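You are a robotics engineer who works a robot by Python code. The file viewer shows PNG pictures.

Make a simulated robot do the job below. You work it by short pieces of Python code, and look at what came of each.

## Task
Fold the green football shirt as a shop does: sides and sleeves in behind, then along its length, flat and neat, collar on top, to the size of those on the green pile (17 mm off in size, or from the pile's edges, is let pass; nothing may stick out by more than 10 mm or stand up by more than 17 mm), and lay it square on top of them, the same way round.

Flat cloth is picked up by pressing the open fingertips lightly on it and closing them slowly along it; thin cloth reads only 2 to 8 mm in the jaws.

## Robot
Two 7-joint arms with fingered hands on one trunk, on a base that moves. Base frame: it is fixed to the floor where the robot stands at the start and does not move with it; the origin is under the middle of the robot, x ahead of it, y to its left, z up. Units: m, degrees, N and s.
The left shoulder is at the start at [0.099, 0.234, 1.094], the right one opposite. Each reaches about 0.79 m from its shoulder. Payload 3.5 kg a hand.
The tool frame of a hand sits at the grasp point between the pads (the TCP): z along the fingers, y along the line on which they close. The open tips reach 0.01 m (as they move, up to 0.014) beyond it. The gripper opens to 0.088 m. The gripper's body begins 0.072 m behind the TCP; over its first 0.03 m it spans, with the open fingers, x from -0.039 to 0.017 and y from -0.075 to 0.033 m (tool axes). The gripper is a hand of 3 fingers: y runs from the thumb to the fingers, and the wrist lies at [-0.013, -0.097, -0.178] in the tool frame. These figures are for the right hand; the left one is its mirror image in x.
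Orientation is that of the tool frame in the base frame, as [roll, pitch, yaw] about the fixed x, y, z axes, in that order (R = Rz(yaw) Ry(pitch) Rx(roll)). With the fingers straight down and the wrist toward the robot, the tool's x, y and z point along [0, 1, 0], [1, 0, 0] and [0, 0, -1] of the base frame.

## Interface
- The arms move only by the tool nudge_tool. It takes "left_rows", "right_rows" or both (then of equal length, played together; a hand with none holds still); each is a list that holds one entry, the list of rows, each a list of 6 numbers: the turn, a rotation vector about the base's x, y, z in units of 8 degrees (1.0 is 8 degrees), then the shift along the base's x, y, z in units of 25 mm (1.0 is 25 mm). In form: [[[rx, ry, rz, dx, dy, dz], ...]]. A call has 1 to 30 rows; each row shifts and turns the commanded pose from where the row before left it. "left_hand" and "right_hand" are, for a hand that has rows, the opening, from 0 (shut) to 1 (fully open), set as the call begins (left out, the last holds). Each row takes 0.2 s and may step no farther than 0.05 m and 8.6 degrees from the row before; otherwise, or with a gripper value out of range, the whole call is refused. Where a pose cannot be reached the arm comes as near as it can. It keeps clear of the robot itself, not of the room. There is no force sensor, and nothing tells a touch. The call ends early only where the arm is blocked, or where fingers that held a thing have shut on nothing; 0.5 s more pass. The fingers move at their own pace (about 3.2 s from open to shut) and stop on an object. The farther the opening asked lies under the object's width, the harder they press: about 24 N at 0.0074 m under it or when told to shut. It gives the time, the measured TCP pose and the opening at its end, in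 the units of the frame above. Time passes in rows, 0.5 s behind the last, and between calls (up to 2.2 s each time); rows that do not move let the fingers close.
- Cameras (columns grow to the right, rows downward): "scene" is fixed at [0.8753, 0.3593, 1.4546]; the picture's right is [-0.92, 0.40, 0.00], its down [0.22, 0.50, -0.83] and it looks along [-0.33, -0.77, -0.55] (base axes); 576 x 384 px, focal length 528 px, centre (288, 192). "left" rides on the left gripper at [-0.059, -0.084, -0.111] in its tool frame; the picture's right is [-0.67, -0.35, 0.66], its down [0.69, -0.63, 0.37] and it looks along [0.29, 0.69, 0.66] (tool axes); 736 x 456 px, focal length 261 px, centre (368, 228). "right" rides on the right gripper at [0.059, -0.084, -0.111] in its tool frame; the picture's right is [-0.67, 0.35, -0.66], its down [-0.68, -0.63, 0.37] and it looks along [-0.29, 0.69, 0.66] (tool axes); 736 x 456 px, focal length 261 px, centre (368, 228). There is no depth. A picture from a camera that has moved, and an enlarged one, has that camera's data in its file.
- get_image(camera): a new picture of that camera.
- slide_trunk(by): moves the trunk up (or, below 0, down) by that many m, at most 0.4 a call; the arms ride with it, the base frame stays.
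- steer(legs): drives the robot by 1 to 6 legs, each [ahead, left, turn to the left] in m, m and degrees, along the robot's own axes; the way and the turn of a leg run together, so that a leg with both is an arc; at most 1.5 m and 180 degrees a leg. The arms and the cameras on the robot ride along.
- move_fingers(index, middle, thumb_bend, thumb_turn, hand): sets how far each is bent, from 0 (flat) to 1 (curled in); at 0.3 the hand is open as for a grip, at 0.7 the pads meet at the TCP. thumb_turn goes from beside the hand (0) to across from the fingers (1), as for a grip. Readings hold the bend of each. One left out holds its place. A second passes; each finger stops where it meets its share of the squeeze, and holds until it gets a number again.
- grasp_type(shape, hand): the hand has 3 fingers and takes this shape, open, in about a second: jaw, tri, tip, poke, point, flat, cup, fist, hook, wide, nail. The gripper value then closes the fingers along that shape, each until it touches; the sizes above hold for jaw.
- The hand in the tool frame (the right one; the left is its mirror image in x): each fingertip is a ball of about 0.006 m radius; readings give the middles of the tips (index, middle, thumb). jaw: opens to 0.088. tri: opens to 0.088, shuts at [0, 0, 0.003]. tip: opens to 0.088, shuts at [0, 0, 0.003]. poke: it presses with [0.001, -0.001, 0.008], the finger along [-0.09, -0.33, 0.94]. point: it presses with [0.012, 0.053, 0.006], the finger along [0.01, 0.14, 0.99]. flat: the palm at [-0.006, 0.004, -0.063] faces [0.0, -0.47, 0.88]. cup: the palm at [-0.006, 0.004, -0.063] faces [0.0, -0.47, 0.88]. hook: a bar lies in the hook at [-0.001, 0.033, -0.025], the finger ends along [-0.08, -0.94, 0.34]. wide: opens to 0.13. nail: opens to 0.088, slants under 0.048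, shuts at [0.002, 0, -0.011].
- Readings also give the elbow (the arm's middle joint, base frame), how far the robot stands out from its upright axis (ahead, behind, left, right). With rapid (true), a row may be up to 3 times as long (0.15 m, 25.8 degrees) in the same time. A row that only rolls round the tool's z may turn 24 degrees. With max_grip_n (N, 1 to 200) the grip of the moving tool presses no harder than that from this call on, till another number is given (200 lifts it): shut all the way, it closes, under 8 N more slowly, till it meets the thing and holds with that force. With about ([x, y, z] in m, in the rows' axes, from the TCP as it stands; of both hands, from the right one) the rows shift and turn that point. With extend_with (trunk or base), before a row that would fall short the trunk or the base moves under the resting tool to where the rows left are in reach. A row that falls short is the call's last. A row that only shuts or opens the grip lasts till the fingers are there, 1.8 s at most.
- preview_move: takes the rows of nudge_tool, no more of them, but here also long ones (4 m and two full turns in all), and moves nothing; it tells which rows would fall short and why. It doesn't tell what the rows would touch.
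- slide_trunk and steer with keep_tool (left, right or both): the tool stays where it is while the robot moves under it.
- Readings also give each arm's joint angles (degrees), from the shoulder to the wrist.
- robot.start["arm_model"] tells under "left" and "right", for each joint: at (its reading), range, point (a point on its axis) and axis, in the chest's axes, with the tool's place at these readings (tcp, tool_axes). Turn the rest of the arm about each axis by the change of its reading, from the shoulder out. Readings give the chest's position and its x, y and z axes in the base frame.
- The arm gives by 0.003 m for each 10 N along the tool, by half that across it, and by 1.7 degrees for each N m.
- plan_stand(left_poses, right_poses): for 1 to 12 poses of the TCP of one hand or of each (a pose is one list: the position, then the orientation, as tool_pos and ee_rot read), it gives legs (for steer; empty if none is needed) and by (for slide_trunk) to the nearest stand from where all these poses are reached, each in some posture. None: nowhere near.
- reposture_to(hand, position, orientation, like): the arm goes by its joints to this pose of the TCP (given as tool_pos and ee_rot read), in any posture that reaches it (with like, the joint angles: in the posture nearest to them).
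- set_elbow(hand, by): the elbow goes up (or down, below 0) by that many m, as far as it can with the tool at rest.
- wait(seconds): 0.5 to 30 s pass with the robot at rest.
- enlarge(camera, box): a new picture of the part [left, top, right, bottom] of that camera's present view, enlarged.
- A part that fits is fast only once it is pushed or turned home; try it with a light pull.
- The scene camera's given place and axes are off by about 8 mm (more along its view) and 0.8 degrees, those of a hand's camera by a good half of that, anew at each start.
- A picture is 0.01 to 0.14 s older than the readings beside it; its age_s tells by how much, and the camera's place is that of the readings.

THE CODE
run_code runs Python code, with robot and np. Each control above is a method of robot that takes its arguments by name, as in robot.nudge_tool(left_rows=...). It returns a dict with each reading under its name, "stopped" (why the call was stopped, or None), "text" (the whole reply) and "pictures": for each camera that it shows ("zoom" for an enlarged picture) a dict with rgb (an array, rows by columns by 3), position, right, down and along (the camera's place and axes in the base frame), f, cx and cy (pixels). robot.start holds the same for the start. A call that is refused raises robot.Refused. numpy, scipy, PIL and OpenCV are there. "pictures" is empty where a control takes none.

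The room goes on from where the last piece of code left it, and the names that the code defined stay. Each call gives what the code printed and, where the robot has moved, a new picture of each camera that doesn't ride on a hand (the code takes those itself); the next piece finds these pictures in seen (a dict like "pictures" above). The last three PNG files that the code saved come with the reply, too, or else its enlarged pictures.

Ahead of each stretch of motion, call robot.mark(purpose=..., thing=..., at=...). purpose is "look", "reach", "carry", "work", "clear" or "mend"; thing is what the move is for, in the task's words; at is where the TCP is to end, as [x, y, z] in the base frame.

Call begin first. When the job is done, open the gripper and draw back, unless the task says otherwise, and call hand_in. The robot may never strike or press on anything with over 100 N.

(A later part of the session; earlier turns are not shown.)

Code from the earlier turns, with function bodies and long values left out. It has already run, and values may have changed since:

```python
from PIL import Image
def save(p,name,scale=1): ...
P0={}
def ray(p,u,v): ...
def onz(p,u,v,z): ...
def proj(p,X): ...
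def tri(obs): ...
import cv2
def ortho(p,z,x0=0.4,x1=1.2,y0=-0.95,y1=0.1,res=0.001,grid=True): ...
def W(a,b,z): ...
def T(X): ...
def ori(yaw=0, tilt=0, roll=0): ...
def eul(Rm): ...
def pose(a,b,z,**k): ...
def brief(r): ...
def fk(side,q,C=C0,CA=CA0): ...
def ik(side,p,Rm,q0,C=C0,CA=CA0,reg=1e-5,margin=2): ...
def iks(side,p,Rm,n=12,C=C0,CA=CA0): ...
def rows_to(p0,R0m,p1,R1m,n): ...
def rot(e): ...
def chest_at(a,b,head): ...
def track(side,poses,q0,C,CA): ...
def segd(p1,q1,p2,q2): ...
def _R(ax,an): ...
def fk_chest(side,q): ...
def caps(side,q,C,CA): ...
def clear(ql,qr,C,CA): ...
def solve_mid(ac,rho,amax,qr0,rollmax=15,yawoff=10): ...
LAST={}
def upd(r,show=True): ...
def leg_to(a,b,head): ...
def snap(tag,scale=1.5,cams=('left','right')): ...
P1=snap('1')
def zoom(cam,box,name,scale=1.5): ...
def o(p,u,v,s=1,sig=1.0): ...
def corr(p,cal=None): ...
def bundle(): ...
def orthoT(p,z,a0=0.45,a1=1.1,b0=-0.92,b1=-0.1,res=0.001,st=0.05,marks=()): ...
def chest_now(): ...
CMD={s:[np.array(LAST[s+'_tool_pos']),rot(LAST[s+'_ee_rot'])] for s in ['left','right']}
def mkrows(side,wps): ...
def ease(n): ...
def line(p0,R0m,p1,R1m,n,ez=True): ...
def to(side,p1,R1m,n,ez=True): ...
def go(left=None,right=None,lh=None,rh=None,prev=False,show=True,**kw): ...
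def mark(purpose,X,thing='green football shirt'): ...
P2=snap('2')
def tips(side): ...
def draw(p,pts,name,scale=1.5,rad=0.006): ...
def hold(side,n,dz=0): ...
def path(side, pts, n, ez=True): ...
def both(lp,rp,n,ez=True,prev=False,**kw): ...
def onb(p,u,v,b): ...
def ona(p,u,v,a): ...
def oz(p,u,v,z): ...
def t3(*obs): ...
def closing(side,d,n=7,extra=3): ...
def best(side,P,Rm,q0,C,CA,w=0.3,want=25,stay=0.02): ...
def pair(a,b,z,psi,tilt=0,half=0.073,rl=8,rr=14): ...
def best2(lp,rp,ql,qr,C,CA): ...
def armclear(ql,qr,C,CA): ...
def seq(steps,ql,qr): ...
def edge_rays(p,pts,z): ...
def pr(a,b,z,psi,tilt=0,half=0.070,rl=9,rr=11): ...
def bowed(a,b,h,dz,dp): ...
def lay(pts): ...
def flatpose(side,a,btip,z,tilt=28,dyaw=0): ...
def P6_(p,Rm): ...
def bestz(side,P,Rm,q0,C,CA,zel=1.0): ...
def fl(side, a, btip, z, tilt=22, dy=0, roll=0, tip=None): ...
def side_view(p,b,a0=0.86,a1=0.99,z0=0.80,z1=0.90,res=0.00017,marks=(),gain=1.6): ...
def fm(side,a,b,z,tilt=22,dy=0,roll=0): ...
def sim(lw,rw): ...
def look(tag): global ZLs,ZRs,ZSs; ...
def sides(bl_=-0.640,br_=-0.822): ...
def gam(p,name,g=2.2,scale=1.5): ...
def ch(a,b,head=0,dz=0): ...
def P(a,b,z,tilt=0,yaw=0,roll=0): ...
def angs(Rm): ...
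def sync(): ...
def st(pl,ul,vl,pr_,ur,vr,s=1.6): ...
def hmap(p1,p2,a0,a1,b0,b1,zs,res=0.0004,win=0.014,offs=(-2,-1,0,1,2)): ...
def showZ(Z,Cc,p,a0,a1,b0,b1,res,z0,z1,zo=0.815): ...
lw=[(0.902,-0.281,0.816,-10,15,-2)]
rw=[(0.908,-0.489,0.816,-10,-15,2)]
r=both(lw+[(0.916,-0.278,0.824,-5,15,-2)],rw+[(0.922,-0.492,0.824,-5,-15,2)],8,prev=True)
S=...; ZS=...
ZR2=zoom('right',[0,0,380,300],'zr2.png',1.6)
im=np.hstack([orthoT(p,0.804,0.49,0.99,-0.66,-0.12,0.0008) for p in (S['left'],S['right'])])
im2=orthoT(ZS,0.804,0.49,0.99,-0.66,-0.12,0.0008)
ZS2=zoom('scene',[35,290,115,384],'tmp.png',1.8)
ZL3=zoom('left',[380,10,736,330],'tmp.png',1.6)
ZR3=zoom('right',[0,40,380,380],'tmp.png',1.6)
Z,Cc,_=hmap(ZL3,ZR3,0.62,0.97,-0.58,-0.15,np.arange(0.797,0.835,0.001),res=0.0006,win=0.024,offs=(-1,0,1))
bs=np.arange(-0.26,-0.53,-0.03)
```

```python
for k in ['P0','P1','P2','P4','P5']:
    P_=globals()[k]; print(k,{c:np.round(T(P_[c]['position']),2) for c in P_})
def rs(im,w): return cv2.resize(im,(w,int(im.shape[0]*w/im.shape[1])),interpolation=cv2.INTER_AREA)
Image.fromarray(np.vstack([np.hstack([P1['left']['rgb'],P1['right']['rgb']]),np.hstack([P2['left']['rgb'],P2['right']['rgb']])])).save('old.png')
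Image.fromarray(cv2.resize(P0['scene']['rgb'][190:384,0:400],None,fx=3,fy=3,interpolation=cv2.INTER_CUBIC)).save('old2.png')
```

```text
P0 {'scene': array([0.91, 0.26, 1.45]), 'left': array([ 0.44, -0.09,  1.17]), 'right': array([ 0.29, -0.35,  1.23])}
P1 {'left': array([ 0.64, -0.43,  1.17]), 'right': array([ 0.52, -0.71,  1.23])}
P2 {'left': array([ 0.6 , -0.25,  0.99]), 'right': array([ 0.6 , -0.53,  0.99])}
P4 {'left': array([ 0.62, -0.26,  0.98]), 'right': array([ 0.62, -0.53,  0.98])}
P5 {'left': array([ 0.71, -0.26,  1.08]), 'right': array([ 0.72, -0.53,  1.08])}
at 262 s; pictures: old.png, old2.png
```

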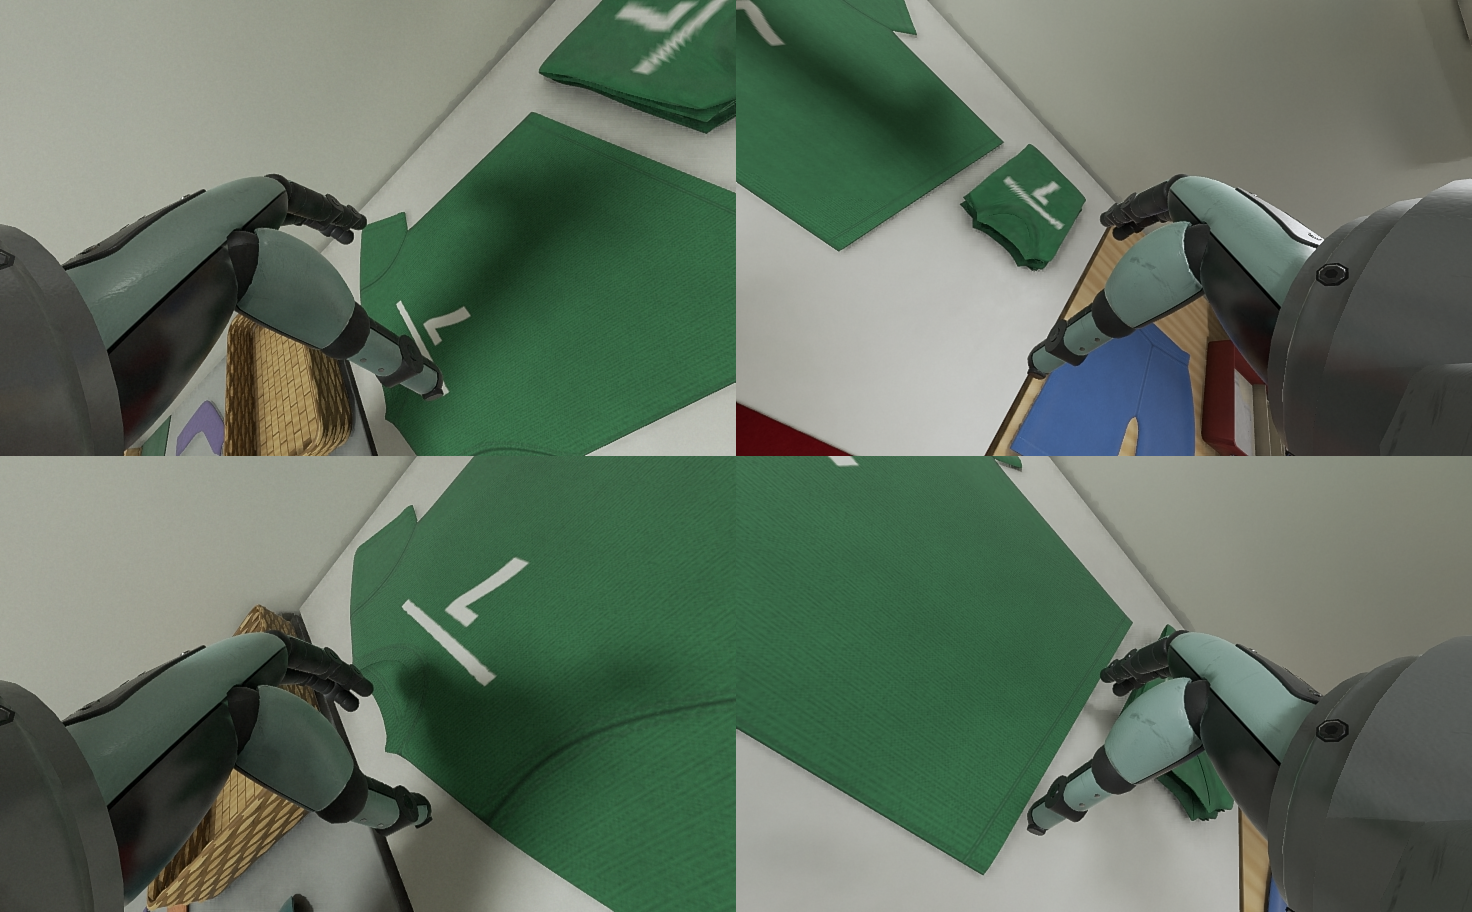

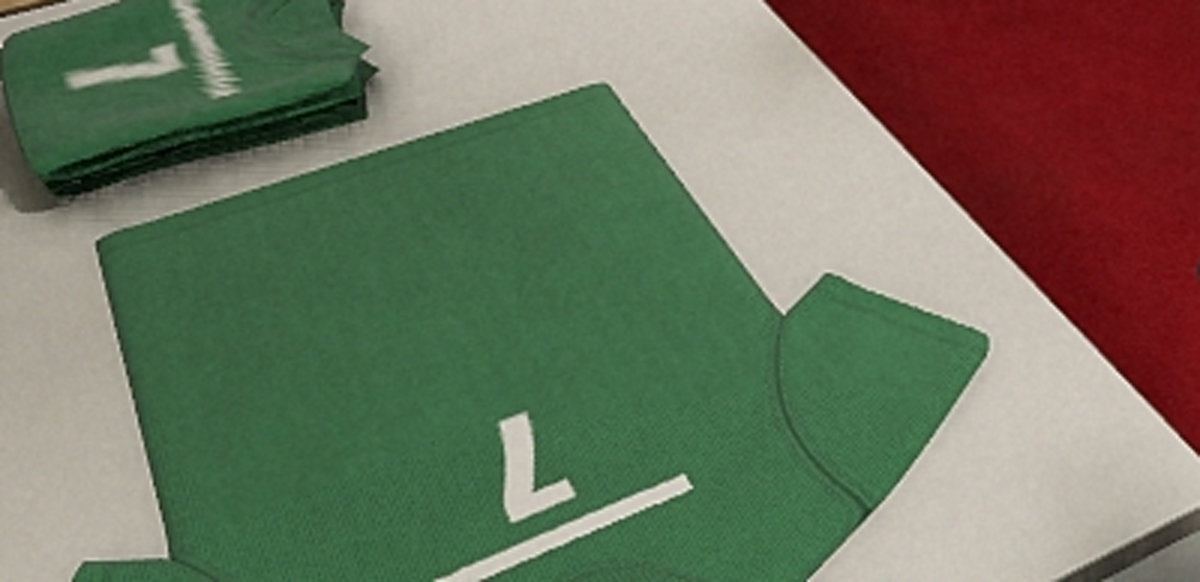

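```python
print('junctions',st(S['left'],583,296,S['right'],301,72,1.5),st(S['left'],808,46,S['right'],531,296,1.5))
print('L seam',np.round(oz(S['left'],585,268,0.813) if False else oz(S['left'],585/1.5,268/1.5,0.813),3),'R seam',np.round(oz(S['left'],775/1.5,64/1.5,0.819),3))
pl=(0.903,-0.276); prr=(0.903,-0.496)
lw=[(0.85,-0.272,0.92,-6,10,0),(pl[0],pl[1],0.845,-5,20,0),(pl[0],pl[1],0.8135,-5,20,0),(0.86,-0.276,0.90,0,12,0),(0.72,-0.276,1.05,5,0,0),(0.60,-0.276,1.225,5,0,0)]
rw=[(0.85,-0.50,0.92,-8,-10,0),(prr[0],prr[1],0.848,-8,-18,0),(prr[0],prr[1],0.815,-8,-18,0),(0.86,-0.496,0.90,0,-12,0),(0.72,-0.496,1.05,5,0,0),(0.60,-0.496,1.225,5,0,0)]
sim(lw,rw)
both(lw,rw,30,prev=True)
```

```text
junctions (array([ 0.8864, -0.2585,  0.8193]), [[-0.2, -0.2], [-0.2, 0.2]]) (array([ 0.896 , -0.5125,  0.8217]), [[-0.3, -0.3], [-0.2, 0.2]])
L seam [ 0.913 -0.276  0.813] R seam [ 0.909 -0.495  0.819]
   left 0.0 [96, 40, -68, 73, 89, -95, 93] elbow [ 0.576 -0.062  1.093]
   left 0.0 [94, 25, -72, 46, 80, -83, 90] elbow [ 0.584 -0.134  1.057]
   left 0.0 [92, 23, -74, 43, 78, -79, 88] elbow [ 0.582 -0.14   1.042]
   left 0.0 [95, 40, -73, 75, 81, -90, 99] elbow [ 0.577 -0.065  1.087]
   left 0.0 [111, 61, -71, 114, 101, -103, 112] elbow [0.528 0.011 1.19 ]
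   left 0.0 [143, 67, -71, 113, 140, -120, 119] elbow [0.45  0.008 1.306]
   right 0.0 [94, 43, -67, 73, 92, -95, 90] elbow [ 0.571 -0.699  1.091]
   right 0.0 [93, 28, -70, 45, 84, -83, 83] elbow [ 0.583 -0.629  1.058]
   right 0.0 [91, 26, -71, 42, 81, -78, 81] elbow [ 0.581 -0.622  1.042]
   right 0.0 [93, 43, -71, 77, 80, -89, 97] elbow [ 0.57  -0.702  1.083]
   right 0.0 [108, 65, -68, 116, 101, -103, 109] elbow [ 0.516 -0.779  1.183]
   right 0.0 [141, 71, -69, 114, 140, -121, 116] elbow [ 0.442 -0.775  1.296]
every row is in reach
left fingertips at the last pose, as now bent (base frame): [[0.65, -0.208, 1.224], [0.648, -0.194, 1.223], [0.605, -0.208, 1.221]]
right fingertips at the last pose, as now bent (base frame): [[0.675, -0.417, 1.223], [0.676, -0.431, 1.223], [0.631, -0.427, 1.219]]
at 262 s; pictures: scene
```

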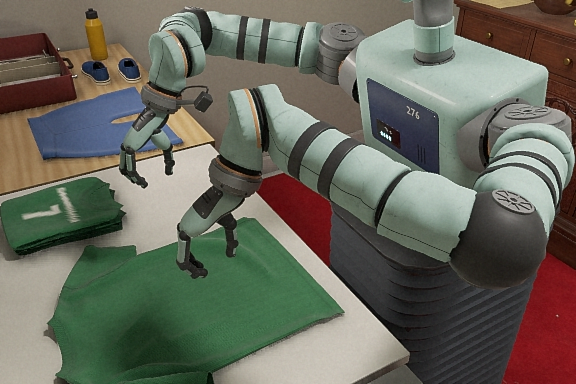

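```python
pl=(0.900,-0.278); prr=(0.902,-0.496)
mark('mend',W(*prr,0.815))
both([(0.85,-0.274,0.92,-6,10,0),(pl[0],pl[1],0.845,-5,20,0)],[(0.85,-0.50,0.92,-8,-10,0),(prr[0],prr[1],0.848,-8,-18,0)],10,lh=0.28,rh=0.28)
for s in ['left','right']: print(s,[np.round(T(t),4) for t in tips(s)])
S=snap('y2',1.5)
ZS2=zoom('scene',[20,260,140,384],'zs2.png',1.8)
```

```text
t 264.0 stopped None base [0.2227, -0.3474, 6.7]
  left tcp(abz) [ 0.8995 -0.2773  0.8442] [-174.8, 0.2, 116.5] w 0.0227 q [91.5, 26.2, -68.1, 49.1, 77.5, -85.8, 91.4]
     tips [[-0.0044, 0.018, 0.003], [0.0094, 0.0171, 0.0031], [0.0004, -0.0186, 0.0022]] bend [0.59, 0.59, 0.6, 1.0]
  right tcp(abz) [ 0.9026 -0.4954  0.8472] [-172.1, 0.0, 78.4] w 0.023 q [91.3, 27.6, -66.0, 46.4, 80.4, -85.0, 83.7]
     tips [[0.0046, 0.0178, 0.0028], [-0.0086, 0.0173, 0.0036], [0.0, -0.0183, 0.0029]] bend [0.59, 0.59, 0.6, 1.0]
   left measured - commanded (mm) [-0.5  0.7 -0.8] deg [-0.3  0.1 -0. ]
   right measured - commanded (mm) [ 0.6  0.6 -0.8] deg [-0.  -0.1 -0.1]
left [array([ 0.9176, -0.2754,  0.8396]), array([ 0.912 , -0.2628,  0.8395]), array([ 0.8818, -0.2833,  0.8437])]
right [array([ 0.9204, -0.4963,  0.842 ]), array([ 0.9158, -0.5087,  0.8413]), array([ 0.885 , -0.4896,  0.8468])]
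at 264 s; pictures: scene, left_y2.png, right_y2.png, zs2.png
```

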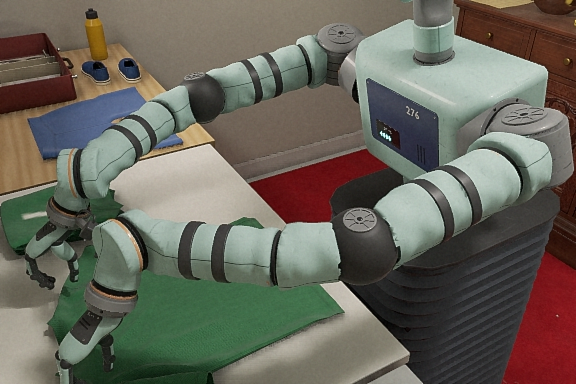

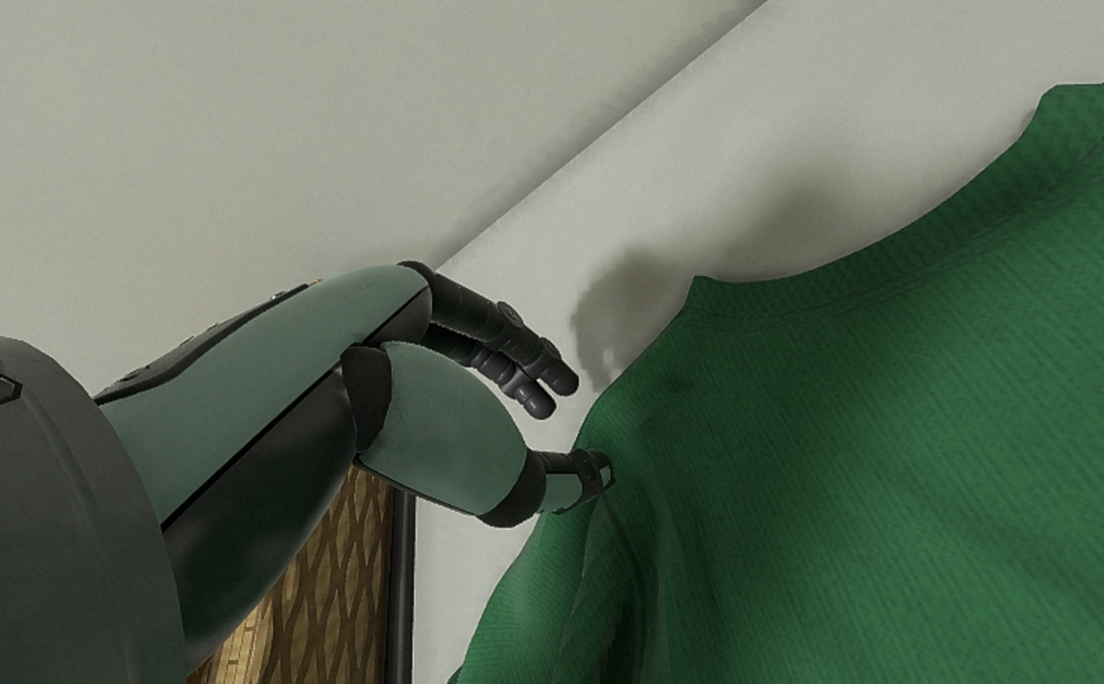

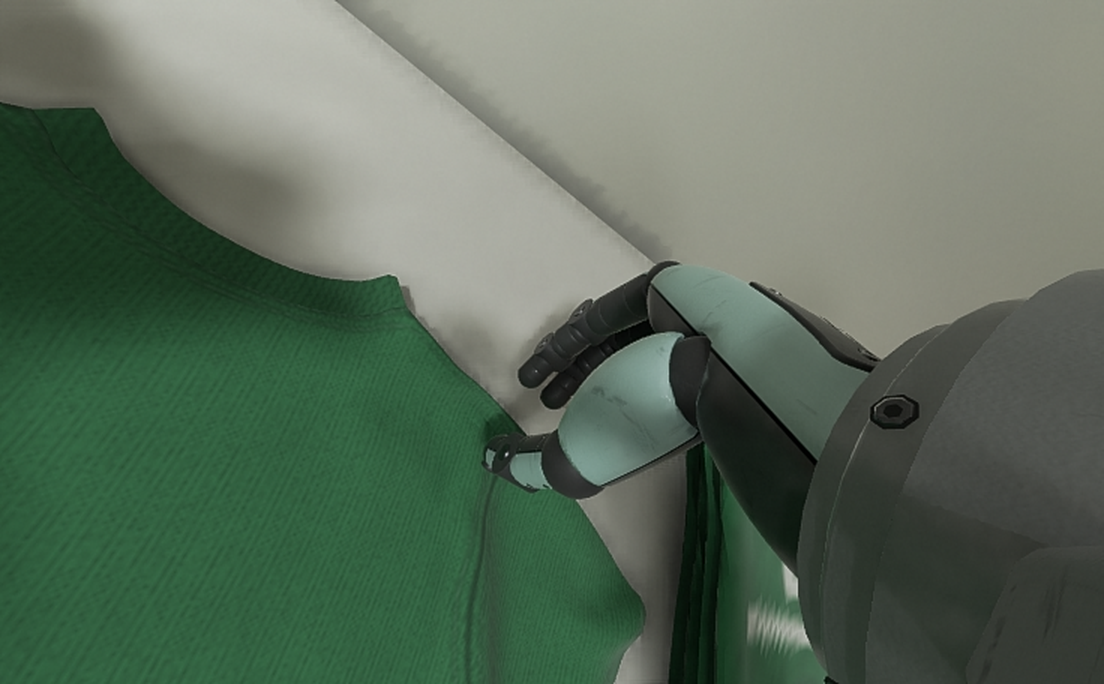

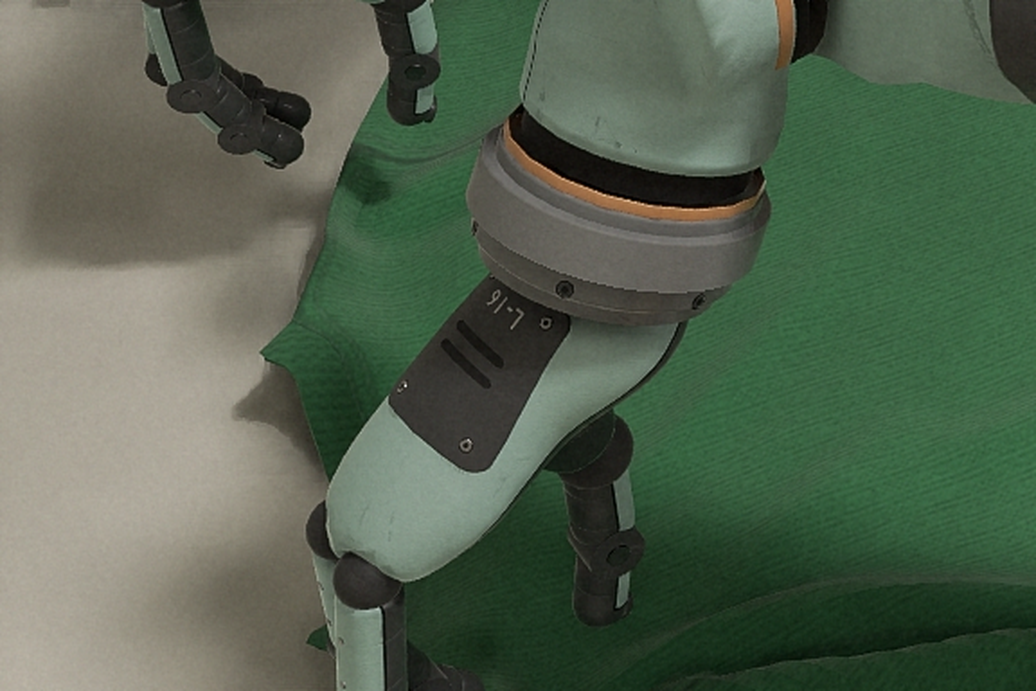

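```python
pl=(0.906,-0.277); prr=(0.903,-0.496)
both([(pl[0],pl[1],0.8135,-5,20,0)],[(prr[0],prr[1],0.8155,-8,-18,0)],4,show=False)
go(left=hold('left',7),right=hold('right',7),lh=0,rh=0,show=False)
mark('mend',W(0.82,-0.497,0.95))
both([(0.895,-0.276,0.85,-3,16,0),(0.82,-0.275,0.95,3,8,-4)],[(0.893,-0.496,0.85,-4,-14,0),(0.82,-0.497,0.95,3,-8,4)],9)
S=snap('y3',1.5)
ZS=zoom('scene',[20,170,380,384],'zs_ov.png',1.8)
```

```text
t 270.5 stopped None base [0.2227, -0.3474, 6.7]
  left tcp(abz) [ 0.8195 -0.2739  0.9497] [177.2, 4.2, 104.7] w 0.0 q [92.5, 48.7, -65.0, 93.7, 81.9, -95.8, 104.9]
     tips [[-0.0064, 0.0032, 0.0041], [0.0086, 0.0029, 0.0042], [0.0008, -0.0064, 0.0044]] bend [0.68, 0.71, 0.7, 1.0]
  right tcp(abz) [ 0.8208 -0.4969  0.9494] [176.7, -4.2, 88.9] w 0.0 q [90.9, 51.6, -64.0, 95.0, 81.1, -93.7, 101.8]
     tips [[0.0065, 0.0031, 0.004], [-0.0107, 0.001, 0.0038], [0.0, -0.0042, 0.0024]] bend [0.7, 0.71, 0.7, 1.0]
   left measured - commanded (mm) [-0.5  1.1 -0.3] deg [-0.3  0.1  0.4]
   right measured - commanded (mm) [ 0.8  0.1 -0.6] deg [ 0.2 -0.3  0.2]
at 272 s; pictures: scene, left_y3.png, right_y3.png, zs_ov.png
```

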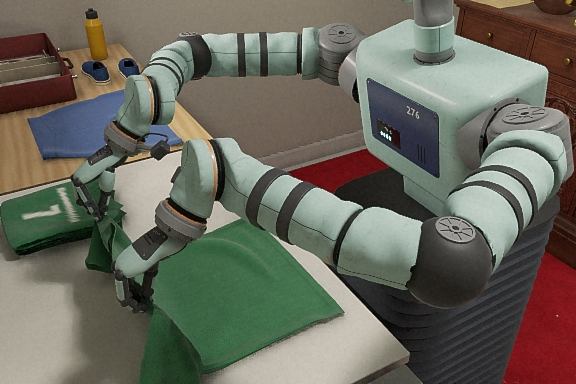

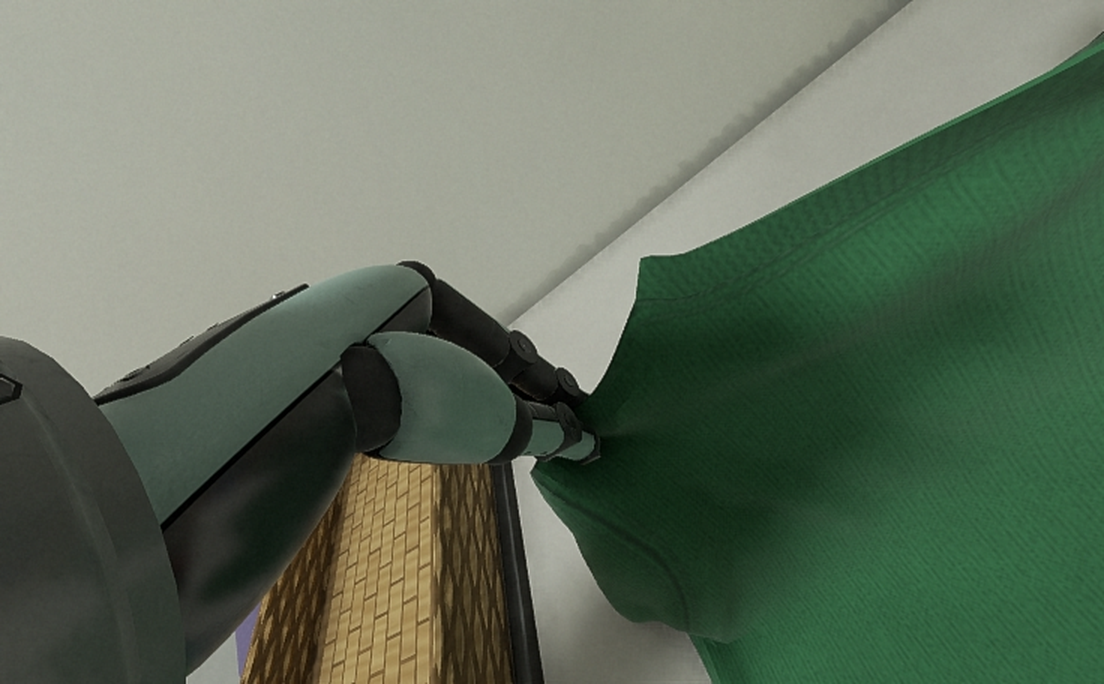

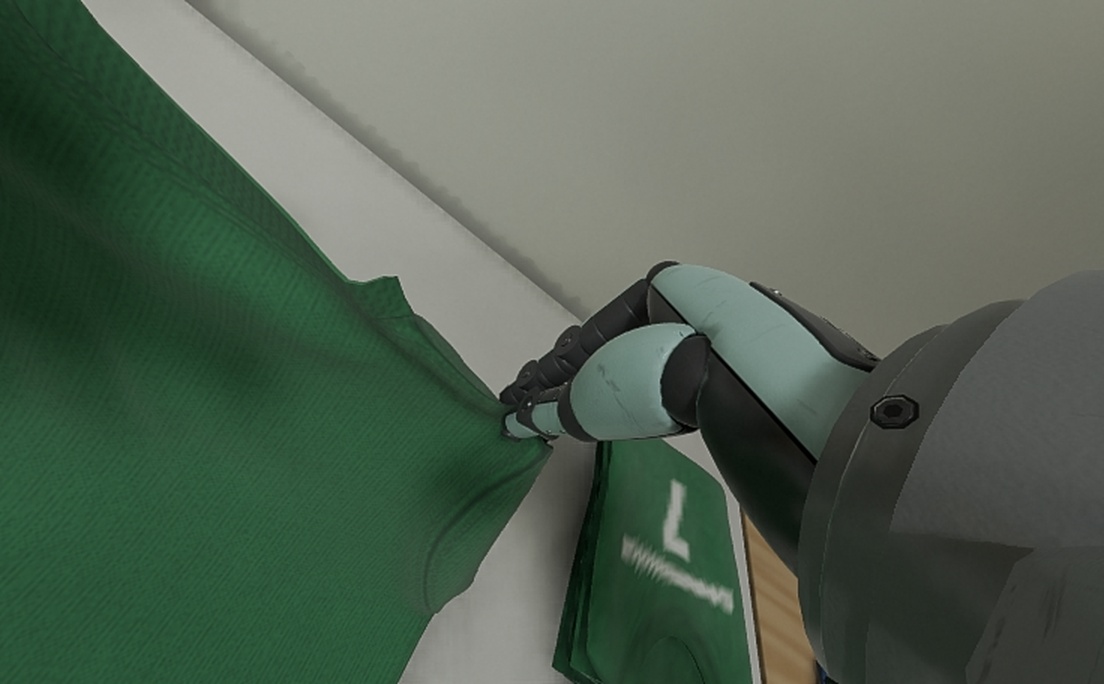

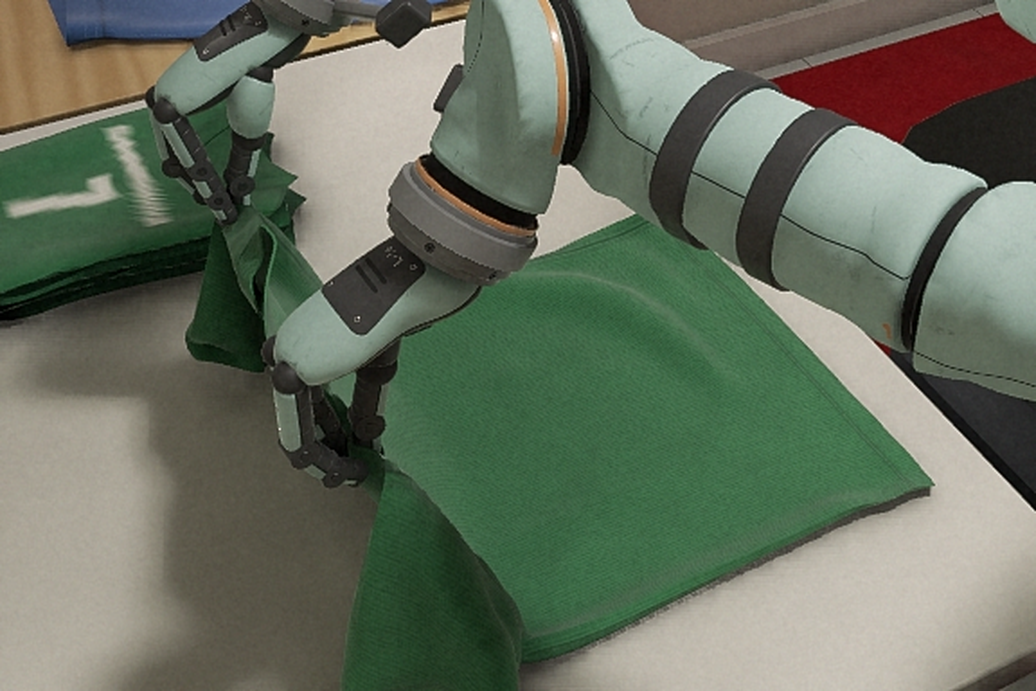

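```python
lw=[(0.72,-0.274,1.06,5,15,-4),(0.61,-0.274,1.235,5,18,-4)]; rw=[(0.72,-0.498,1.06,5,-15,4),(0.61,-0.498,1.235,5,-18,4)]
sim(lw,rw)
r=both(lw,rw,14,prev=True)
if 'every row is in reach' in r['text']:
    mark('mend',W(*rw[-1][:3]))
    both(lw,rw,14)
    S=snap('y4',1.5)
    ZS=zoom('scene',[60,0,440,384],'zs_ov.png',1.8)
```

```text
left 0.0 [114, 59, -72, 113, 107, -114, 132] elbow [ 0.532 -0.002  1.201]
   left 0.0 [148, 64, -78, 108, 145, -129, 139] elbow [ 0.446 -0.013  1.324]
   right 0.0 [112, 63, -70, 115, 106, -112, 129] elbow [ 0.521 -0.766  1.196]
   right 0.0 [147, 68, -77, 110, 145, -129, 137] elbow [ 0.438 -0.755  1.315]
every row is in reach
left fingertips at the last pose, as now bent (base frame): [[0.643, -0.207, 1.231], [0.637, -0.193, 1.23], [0.631, -0.205, 1.23]]
right fingertips at the last pose, as now bent (base frame): [[0.668, -0.42, 1.231], [0.662, -0.435, 1.23], [0.66, -0.425, 1.231]]
t 276.7 stopped None base [0.2227, -0.3474, 6.7]
  left tcp(abz) [ 0.6098 -0.273   1.2345] [175.3, 4.0, 114.5] w 0.0 q [145.9, 63.6, -74.8, 108.5, 146.6, -132.0, 141.9]
     tips [[-0.0064, 0.0032, 0.0041], [0.0086, 0.0029, 0.0042], [0.0008, -0.0064, 0.0044]] bend [0.69, 0.71, 0.7, 1.0]
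  right tcp(abz) [ 0.6107 -0.498   1.235 ] [174.8, -4.2, 79.2] w 0.0 q [143.6, 67.2, -72.4, 110.4, 145.9, -132.6, 139.8]
     tips [[0.0065, 0.0031, 0.004], [-0.0107, 0.001, 0.0038], [0.0, -0.0042, 0.0024]] bend [0.69, 0.71, 0.7, 1.0]
   left measured - commanded (mm) [-0.2  1.  -0.5] deg [-0.1  0.3  0.3]
   right measured - commanded (mm) [ 0.7 -0.   0. ] deg [ 0.2 -0.2  0.3]
at 278 s; pictures: scene, left_y4.png, right_y4.png, zs_ov.png
```

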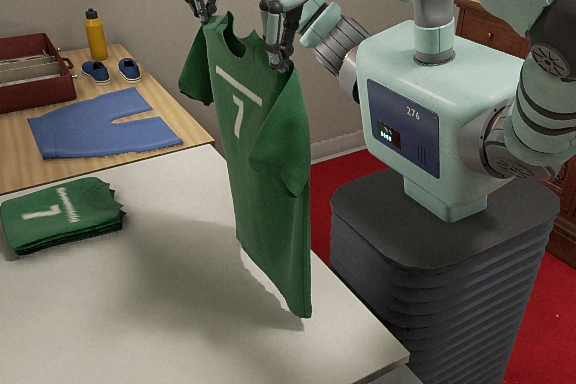

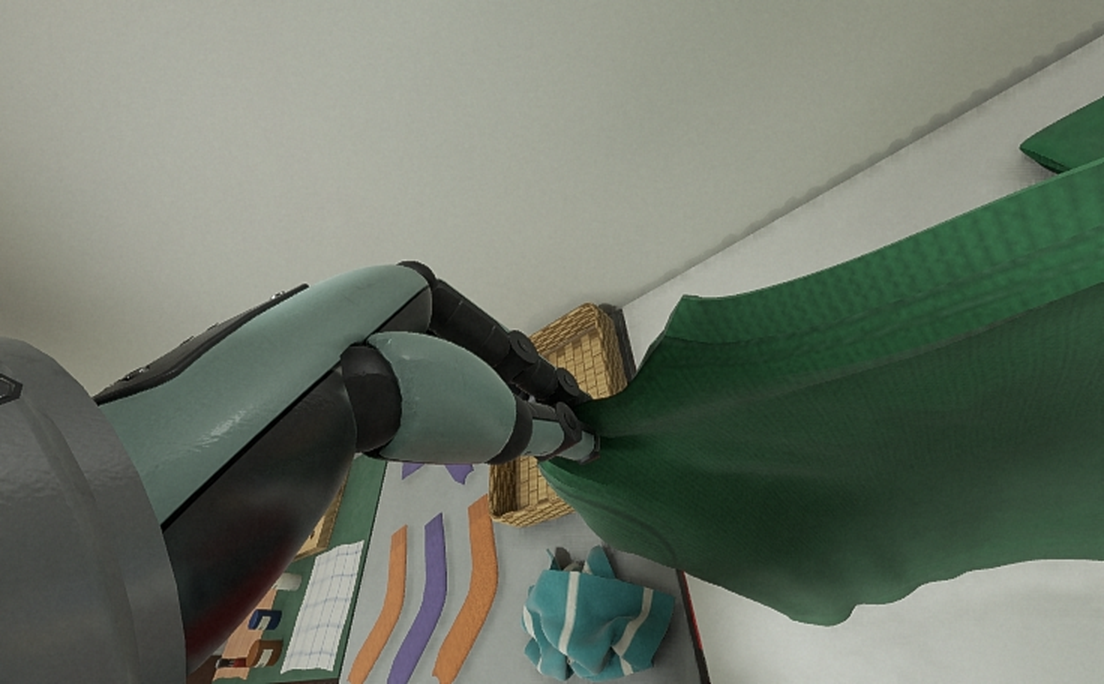

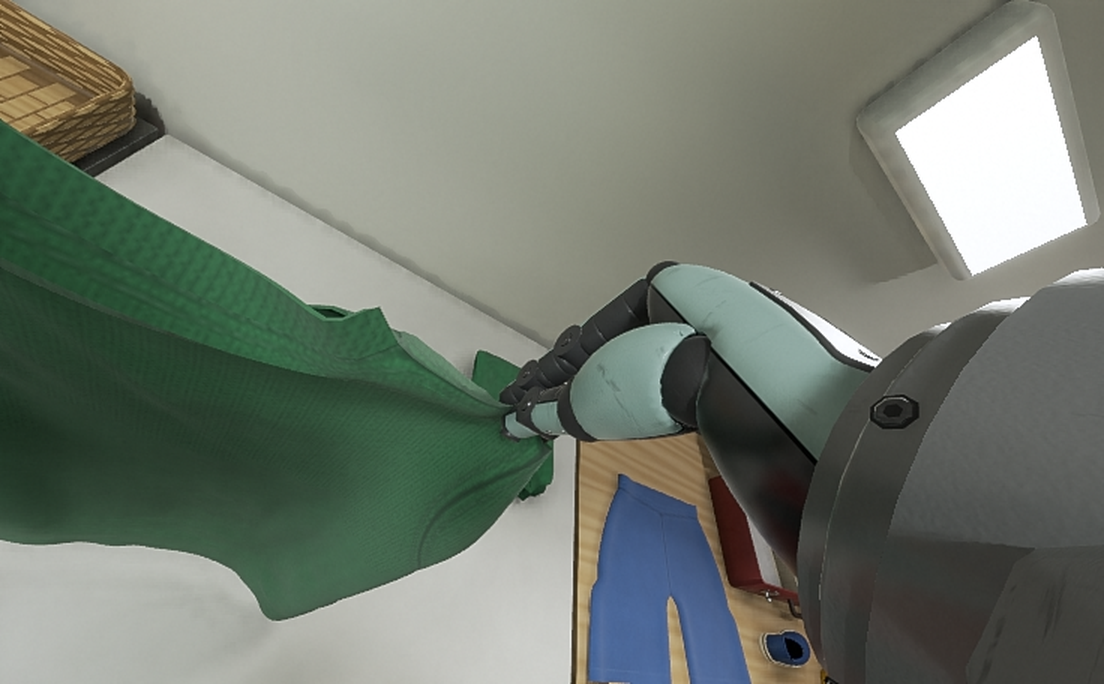

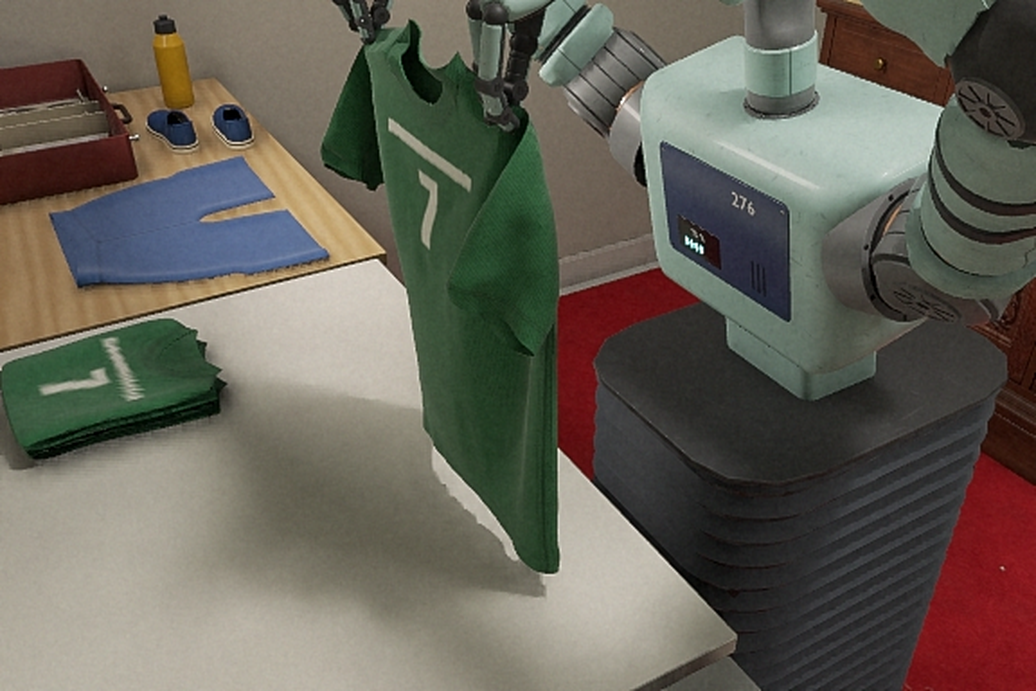

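```python
for nm,(u,v) in {'L top corner':(450,292),'L low corner':(530,354),'R top corner':(322,160),'R low corner':(375,189),'L armpit?':(556,330),'hem L':(556,570),'hem R':(424,428)}.items():
    print(nm,[np.round(oz(ZS,u/1.8,v/1.8,z),3).tolist() for z in ([1.08,1.11,1.14] if 'top' in nm else [1.04,1.06,1.08] if 'hem' not in nm else [0.82,0.83])])
ZS2=zoom('scene',[165,0,335,220],'zs2.png',1.8)
```

```text
L top corner [[0.631, -0.323, 1.08], [0.654, -0.276, 1.11], [0.676, -0.229, 1.14]]
L low corner [[0.59, -0.27, 1.04], [0.606, -0.244, 1.06], [0.621, -0.218, 1.08]]
R top corner [[0.624, -0.626, 1.08], [0.647, -0.554, 1.11], [0.67, -0.482, 1.14]]
R low corner [[0.573, -0.619, 1.04], [0.589, -0.576, 1.06], [0.606, -0.533, 1.08]]
L armpit? [[0.554, -0.289, 1.04], [0.572, -0.263, 1.06], [0.589, -0.236, 1.08]]
hem L [[0.576, -0.244, 0.82], [0.581, -0.236, 0.83]]
hem R [[0.591, -0.486, 0.82], [0.596, -0.475, 0.83]]
at 280 s; pictures: zs2.png
```

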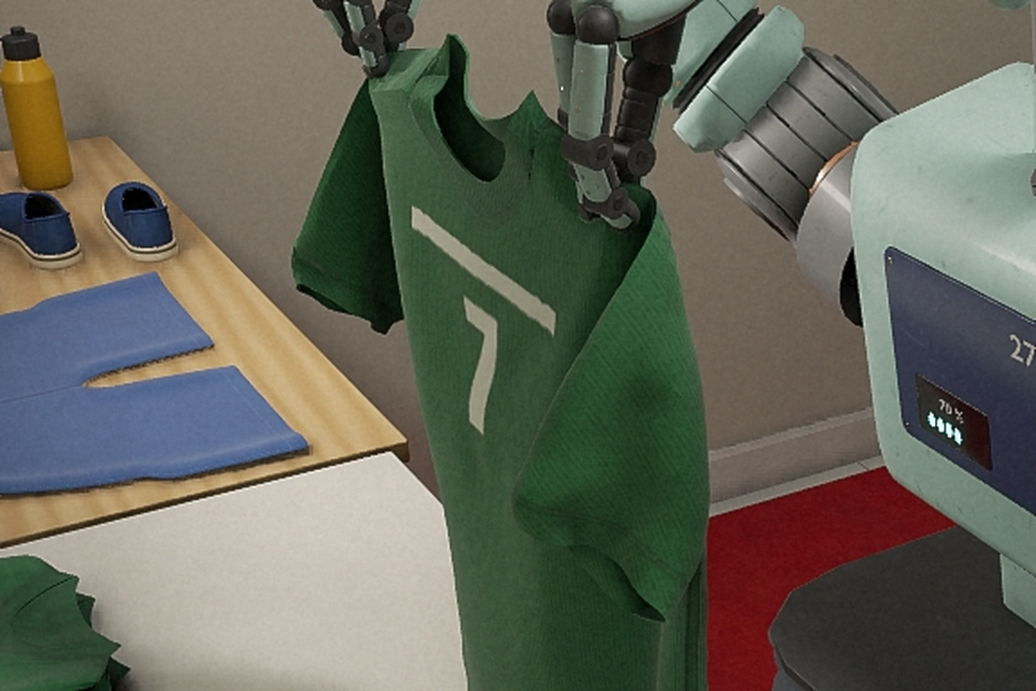

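```python
mark('mend',W(0.57,-0.498,1.24))
r=upd(robot.steer(legs=[leg_to(0.03,-0.38,0)],keep_tool='both')); sync(); print(T(np.r_[LAST['robot x, y, heading'][:2],0]))
lw=[(0.58,-0.272,1.25,55,10,-4)]; rw=[(0.58,-0.499,1.25,55,-10,4)]
sim(lw,rw)
r=both(lw,rw,9,prev=True)
if 'every row is in reach' in r['text']:
    both(lw,rw,9)
    ZS2=zoom('scene',[150,0,400,340],'zs2.png',1.8)
```

```text
t 283.1 stopped None base [0.0738, -0.3755, 6.0]
  left tcp(abz) [ 0.6102 -0.273   1.235 ] [175.0, 4.3, 114.1] w 0.0 q [127.4, 51.4, -63.6, 79.9, 121.7, -130.0, 118.1]
     tips [[-0.0064, 0.0032, 0.0041], [0.0086, 0.0029, 0.0042], [0.0008, -0.0064, 0.0044]] bend [0.69, 0.71, 0.7, 1.0]
  right tcp(abz) [ 0.6111 -0.4974  1.2356] [174.8, -4.2, 79.0] w 0.0 q [127.6, 51.1, -64.0, 79.5, 120.8, -128.5, 116.3]
     tips [[0.0065, 0.0031, 0.004], [-0.0107, 0.001, 0.0038], [0.0, -0.0042, 0.0024]] bend [0.69, 0.71, 0.7, 1.0]
{'left': array([ 5. , 18. , -4.3]), 'right': array([  5.2, -17.9,   4.2])} {'left': array([ 0.6102, -0.273 ,  1.235 ]), 'right': array([ 0.6111, -0.4974,  1.2356])}
[ 0.0308 -0.3814  0.    ]
   left 0.0 [118, 63, -63, 124, 71, -122, 127] elbow [0.363 0.001 1.224]
   right 0.0 [117, 63, -63, 124, 70, -120, 126] elbow [ 0.357 -0.771  1.223]
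every row is in reach
left fingertips at the last pose, as now bent (base frame): [[0.614, -0.209, 1.25], [0.611, -0.195, 1.249], [0.607, -0.204, 1.241]]
right fingertips at the last pose, as now bent (base frame): [[0.639, -0.424, 1.25], [0.637, -0.44, 1.247], [0.634, -0.43, 1.244]]
t 285.6 stopped None base [0.074, -0.3754, 6.0]
  left tcp(abz) [ 0.5805 -0.2721  1.2493] [125.1, 2.2, 103.3] w 0.0 q [117.3, 62.7, -62.8, 124.4, 71.4, -122.8, 127.8]
     tips [[-0.0063, 0.0021, 0.0043], [0.0086, 0.0029, 0.0042], [0.0011, -0.0063, 0.0035]] bend [0.7, 0.71, 0.7, 1.0]
  right tcp(abz) [ 0.5811 -0.4989  1.2495] [125.1, -2.5, 89.7] w 0.0 q [117.4, 63.1, -63.1, 124.2, 70.3, -120.6, 126.8]
     tips [[0.0062, 0.0023, 0.0024], [-0.0107, 0.001, 0.0038], [-0.0004, -0.0037, 0.0038]] bend [0.7, 0.71, 0.7, 1.0]
   left measured - commanded (mm) [ 0.5 -0.1 -0.7] deg [0.1 0.2 0.1]
   right measured - commanded (mm) [ 1.1  0.1 -0.5] deg [ 0.2  0.2 -0.1]
at 286 s; pictures: scene, zs2.png
```

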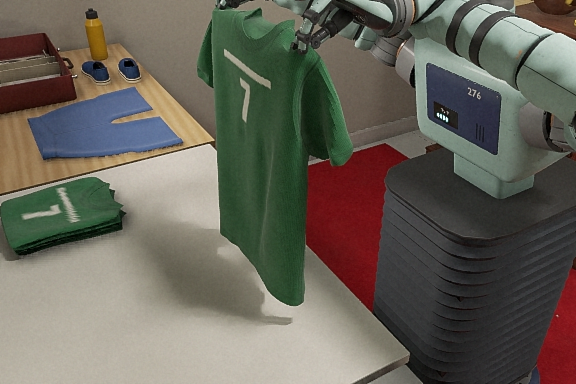

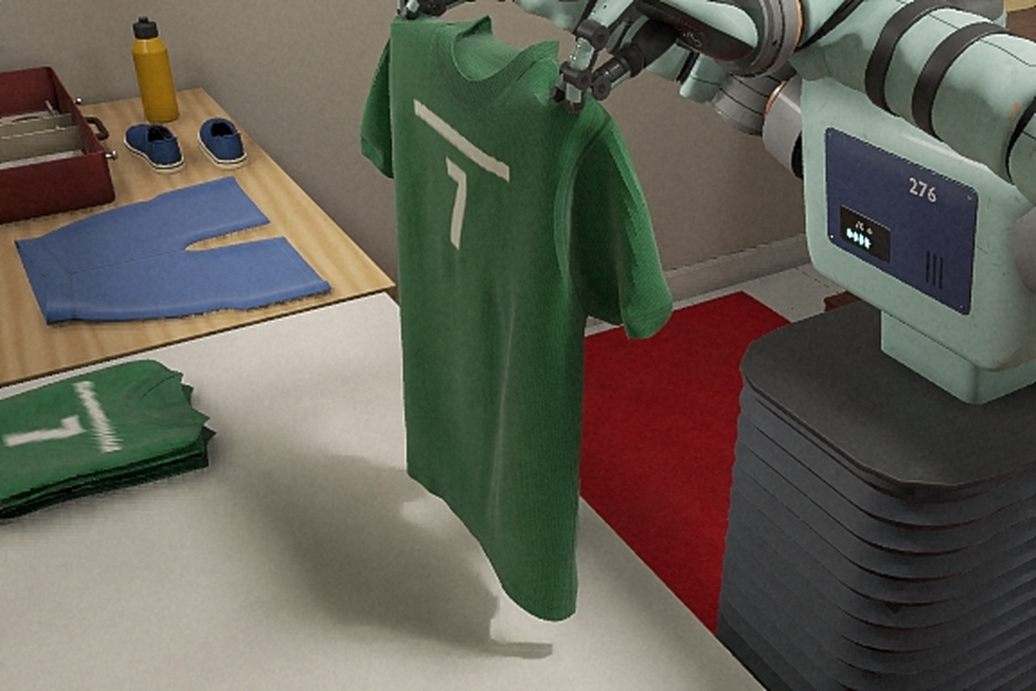

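```python
S=snap('y5',1.3)
for nm,(u,v) in {'R tip':(361,135),'R low':(388,178),'L tip':(672,305),'L low':(635,338)}.items():
    print(nm,[np.round(oz(ZS2,u/1.8,v/1.8,z),3).tolist() for z in [1.08,1.11,1.14]])
pts=[(0.47,1.235,28),(0.44,1.10,16),(0.46,0.99,14),(0.56,0.90,14),(0.74,0.865,5)]
lw=[(a,-0.272,z,t,12,-4) for a,z,t in pts]; rw=[(a,-0.499,z,t,-14,4) for a,z,t in pts]
sim(lw,rw)
```

```text
R tip [[0.551, -0.719, 1.08], [0.58, -0.64, 1.11], [0.609, -0.56, 1.14]]
R low [[0.572, -0.603, 1.08], [0.599, -0.533, 1.11], [0.626, -0.463, 1.14]]
L tip [[0.488, -0.283, 1.08], [0.522, -0.239, 1.11], [0.556, -0.195, 1.14]]
L low [[0.537, -0.258, 1.08], [0.568, -0.216, 1.11], [0.598, -0.174, 1.14]]
   left 0.0 [143, 68, -72, 125, 123, -128, 141] elbow [0.299 0.002 1.304]
   left 0.0 [134, 68, -77, 141, 121, -121, 155] elbow [0.322 0.007 1.276]
   left 0.006 [96, 56, -62, 143, 114, -148, 171] elbow [ 0.396 -0.001  1.125]
   left 0.0 [82, 54, -69, 126, 71, -117, 139] elbow [0.389 0.009 1.054]
   left 0.0 [87, 38, -67, 71, 66, -80, 95] elbow [ 0.422 -0.069  1.044]
   right 0.0 [144, 68, -74, 125, 123, -128, 142] elbow [ 0.29  -0.767  1.308]
   right 0.0 [136, 68, -79, 141, 121, -120, 156] elbow [ 0.314 -0.773  1.281]
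   right 0.0048 [99, 57, -66, 143, 113, -144, 171] elbow [ 0.388 -0.768  1.139]
   right 0.0 [85, 54, -72, 125, 72, -117, 142] elbow [ 0.387 -0.775  1.066]
   right 0.0 [88, 38, -69, 70, 67, -80, 97] elbow [ 0.419 -0.696  1.051]
at 289 s; pictures: left_y5.png, right_y5.png
```

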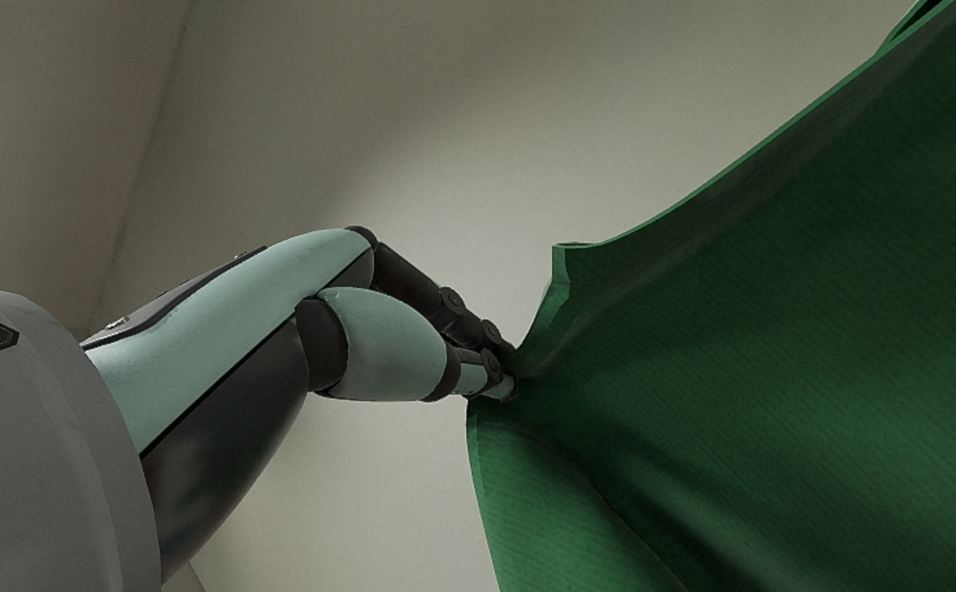

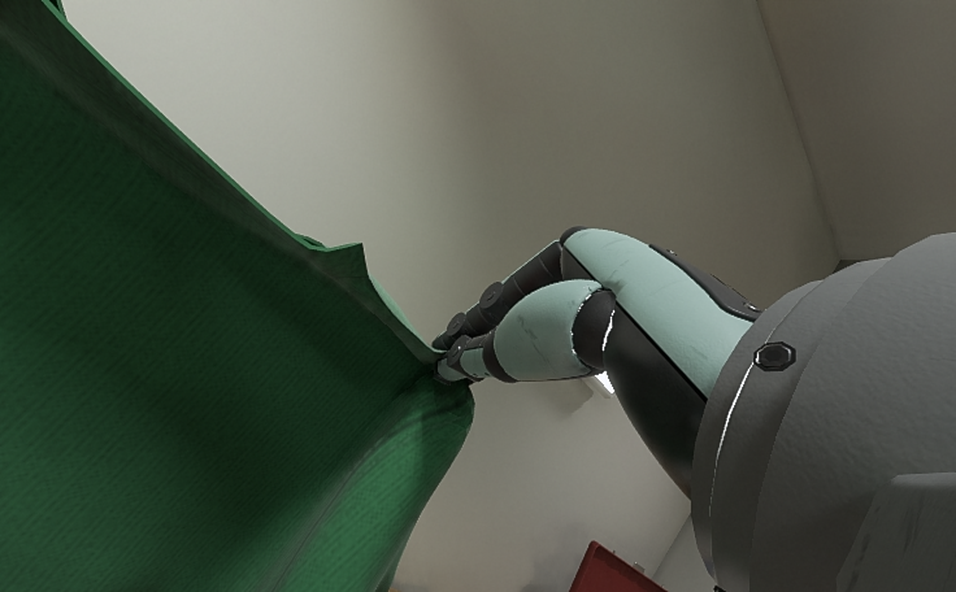

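```python
mark('mend',W(0.43,-0.499,1.25))
r=upd(robot.steer(legs=[leg_to(-0.12,-0.38,0)])); sync(); print(T(np.r_[LAST['robot x, y, heading'][:2],0]))
b0=T(CMD['left'][0])[1]; b1=T(CMD['right'][0])[1]
pts=[(0.43,1.12,48),(0.445,0.99,42),(0.51,0.905,36),(0.60,0.868,24)]
lw=[(a,b0,z,t,12,-4) for a,z,t in pts]; rw=[(a,b1,z,t,-16,4) for a,z,t in pts]
sim(lw,rw)
r=both(lw,rw,24,prev=True)
```

```text
t 290.6 stopped None base [-0.069, -0.3927, 6.5]
  left tcp(abz) [ 0.4331 -0.2667  1.2493] [125.1, 2.2, 103.6] w 0.0 q [117.3, 62.8, -62.8, 124.3, 71.2, -122.4, 127.5]
     tips [[-0.0063, 0.0021, 0.0043], [0.0086, 0.0029, 0.0042], [0.0011, -0.0063, 0.0035]] bend [0.7, 0.71, 0.7, 1.0]
  right tcp(abz) [ 0.4345 -0.4942  1.2493] [124.8, -2.3, 90.2] w 0.0 q [117.3, 63.2, -63.2, 124.3, 69.9, -120.5, 126.6]
     tips [[0.0062, 0.0023, 0.0024], [-0.0107, 0.001, 0.0038], [-0.0004, -0.0037, 0.0038]] bend [0.7, 0.71, 0.7, 1.0]
{'left': array([54.8, 10.2, -3.8]), 'right': array([55.1, -9.6,  4. ])} {'left': array([ 0.4331, -0.2667,  1.2493]), 'right': array([ 0.4345, -0.4942,  1.2493])}
[-0.113  -0.3824  0.    ]
   left 0.0 [107, 59, -71, 132, 70, -132, 145] elbow [0.236 0.004 1.171]
   left 0.0 [95, 55, -81, 129, 55, -126, 150] elbow [0.249 0.001 1.107]
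   left 0.0 [92, 50, -89, 111, 41, -102, 142] elbow [ 0.258 -0.016  1.081]
   left 0.0 [94, 42, -89, 81, 46, -73, 120] elbow [ 0.273 -0.057  1.077]
   right 0.0 [110, 57, -74, 130, 77, -140, 153] elbow [ 0.24  -0.751  1.182]
   right 0.0 [98, 53, -84, 128, 62, -134, 158] elbow [ 0.255 -0.747  1.117]
   right 0.0 [95, 48, -92, 109, 47, -108, 148] elbow [ 0.264 -0.73   1.091]
   right 0.0 [96, 40, -91, 80, 49, -77, 125] elbow [ 0.277 -0.692  1.083]
every row is in reach
left fingertips at the last pose, as now bent (base frame): [[0.631, -0.202, 0.866], [0.628, -0.188, 0.865], [0.622, -0.198, 0.862]]
right fingertips at the last pose, as now bent (base frame): [[0.656, -0.417, 0.866], [0.652, -0.433, 0.864], [0.65, -0.422, 0.863]]
at 291 s; pictures: scene
```

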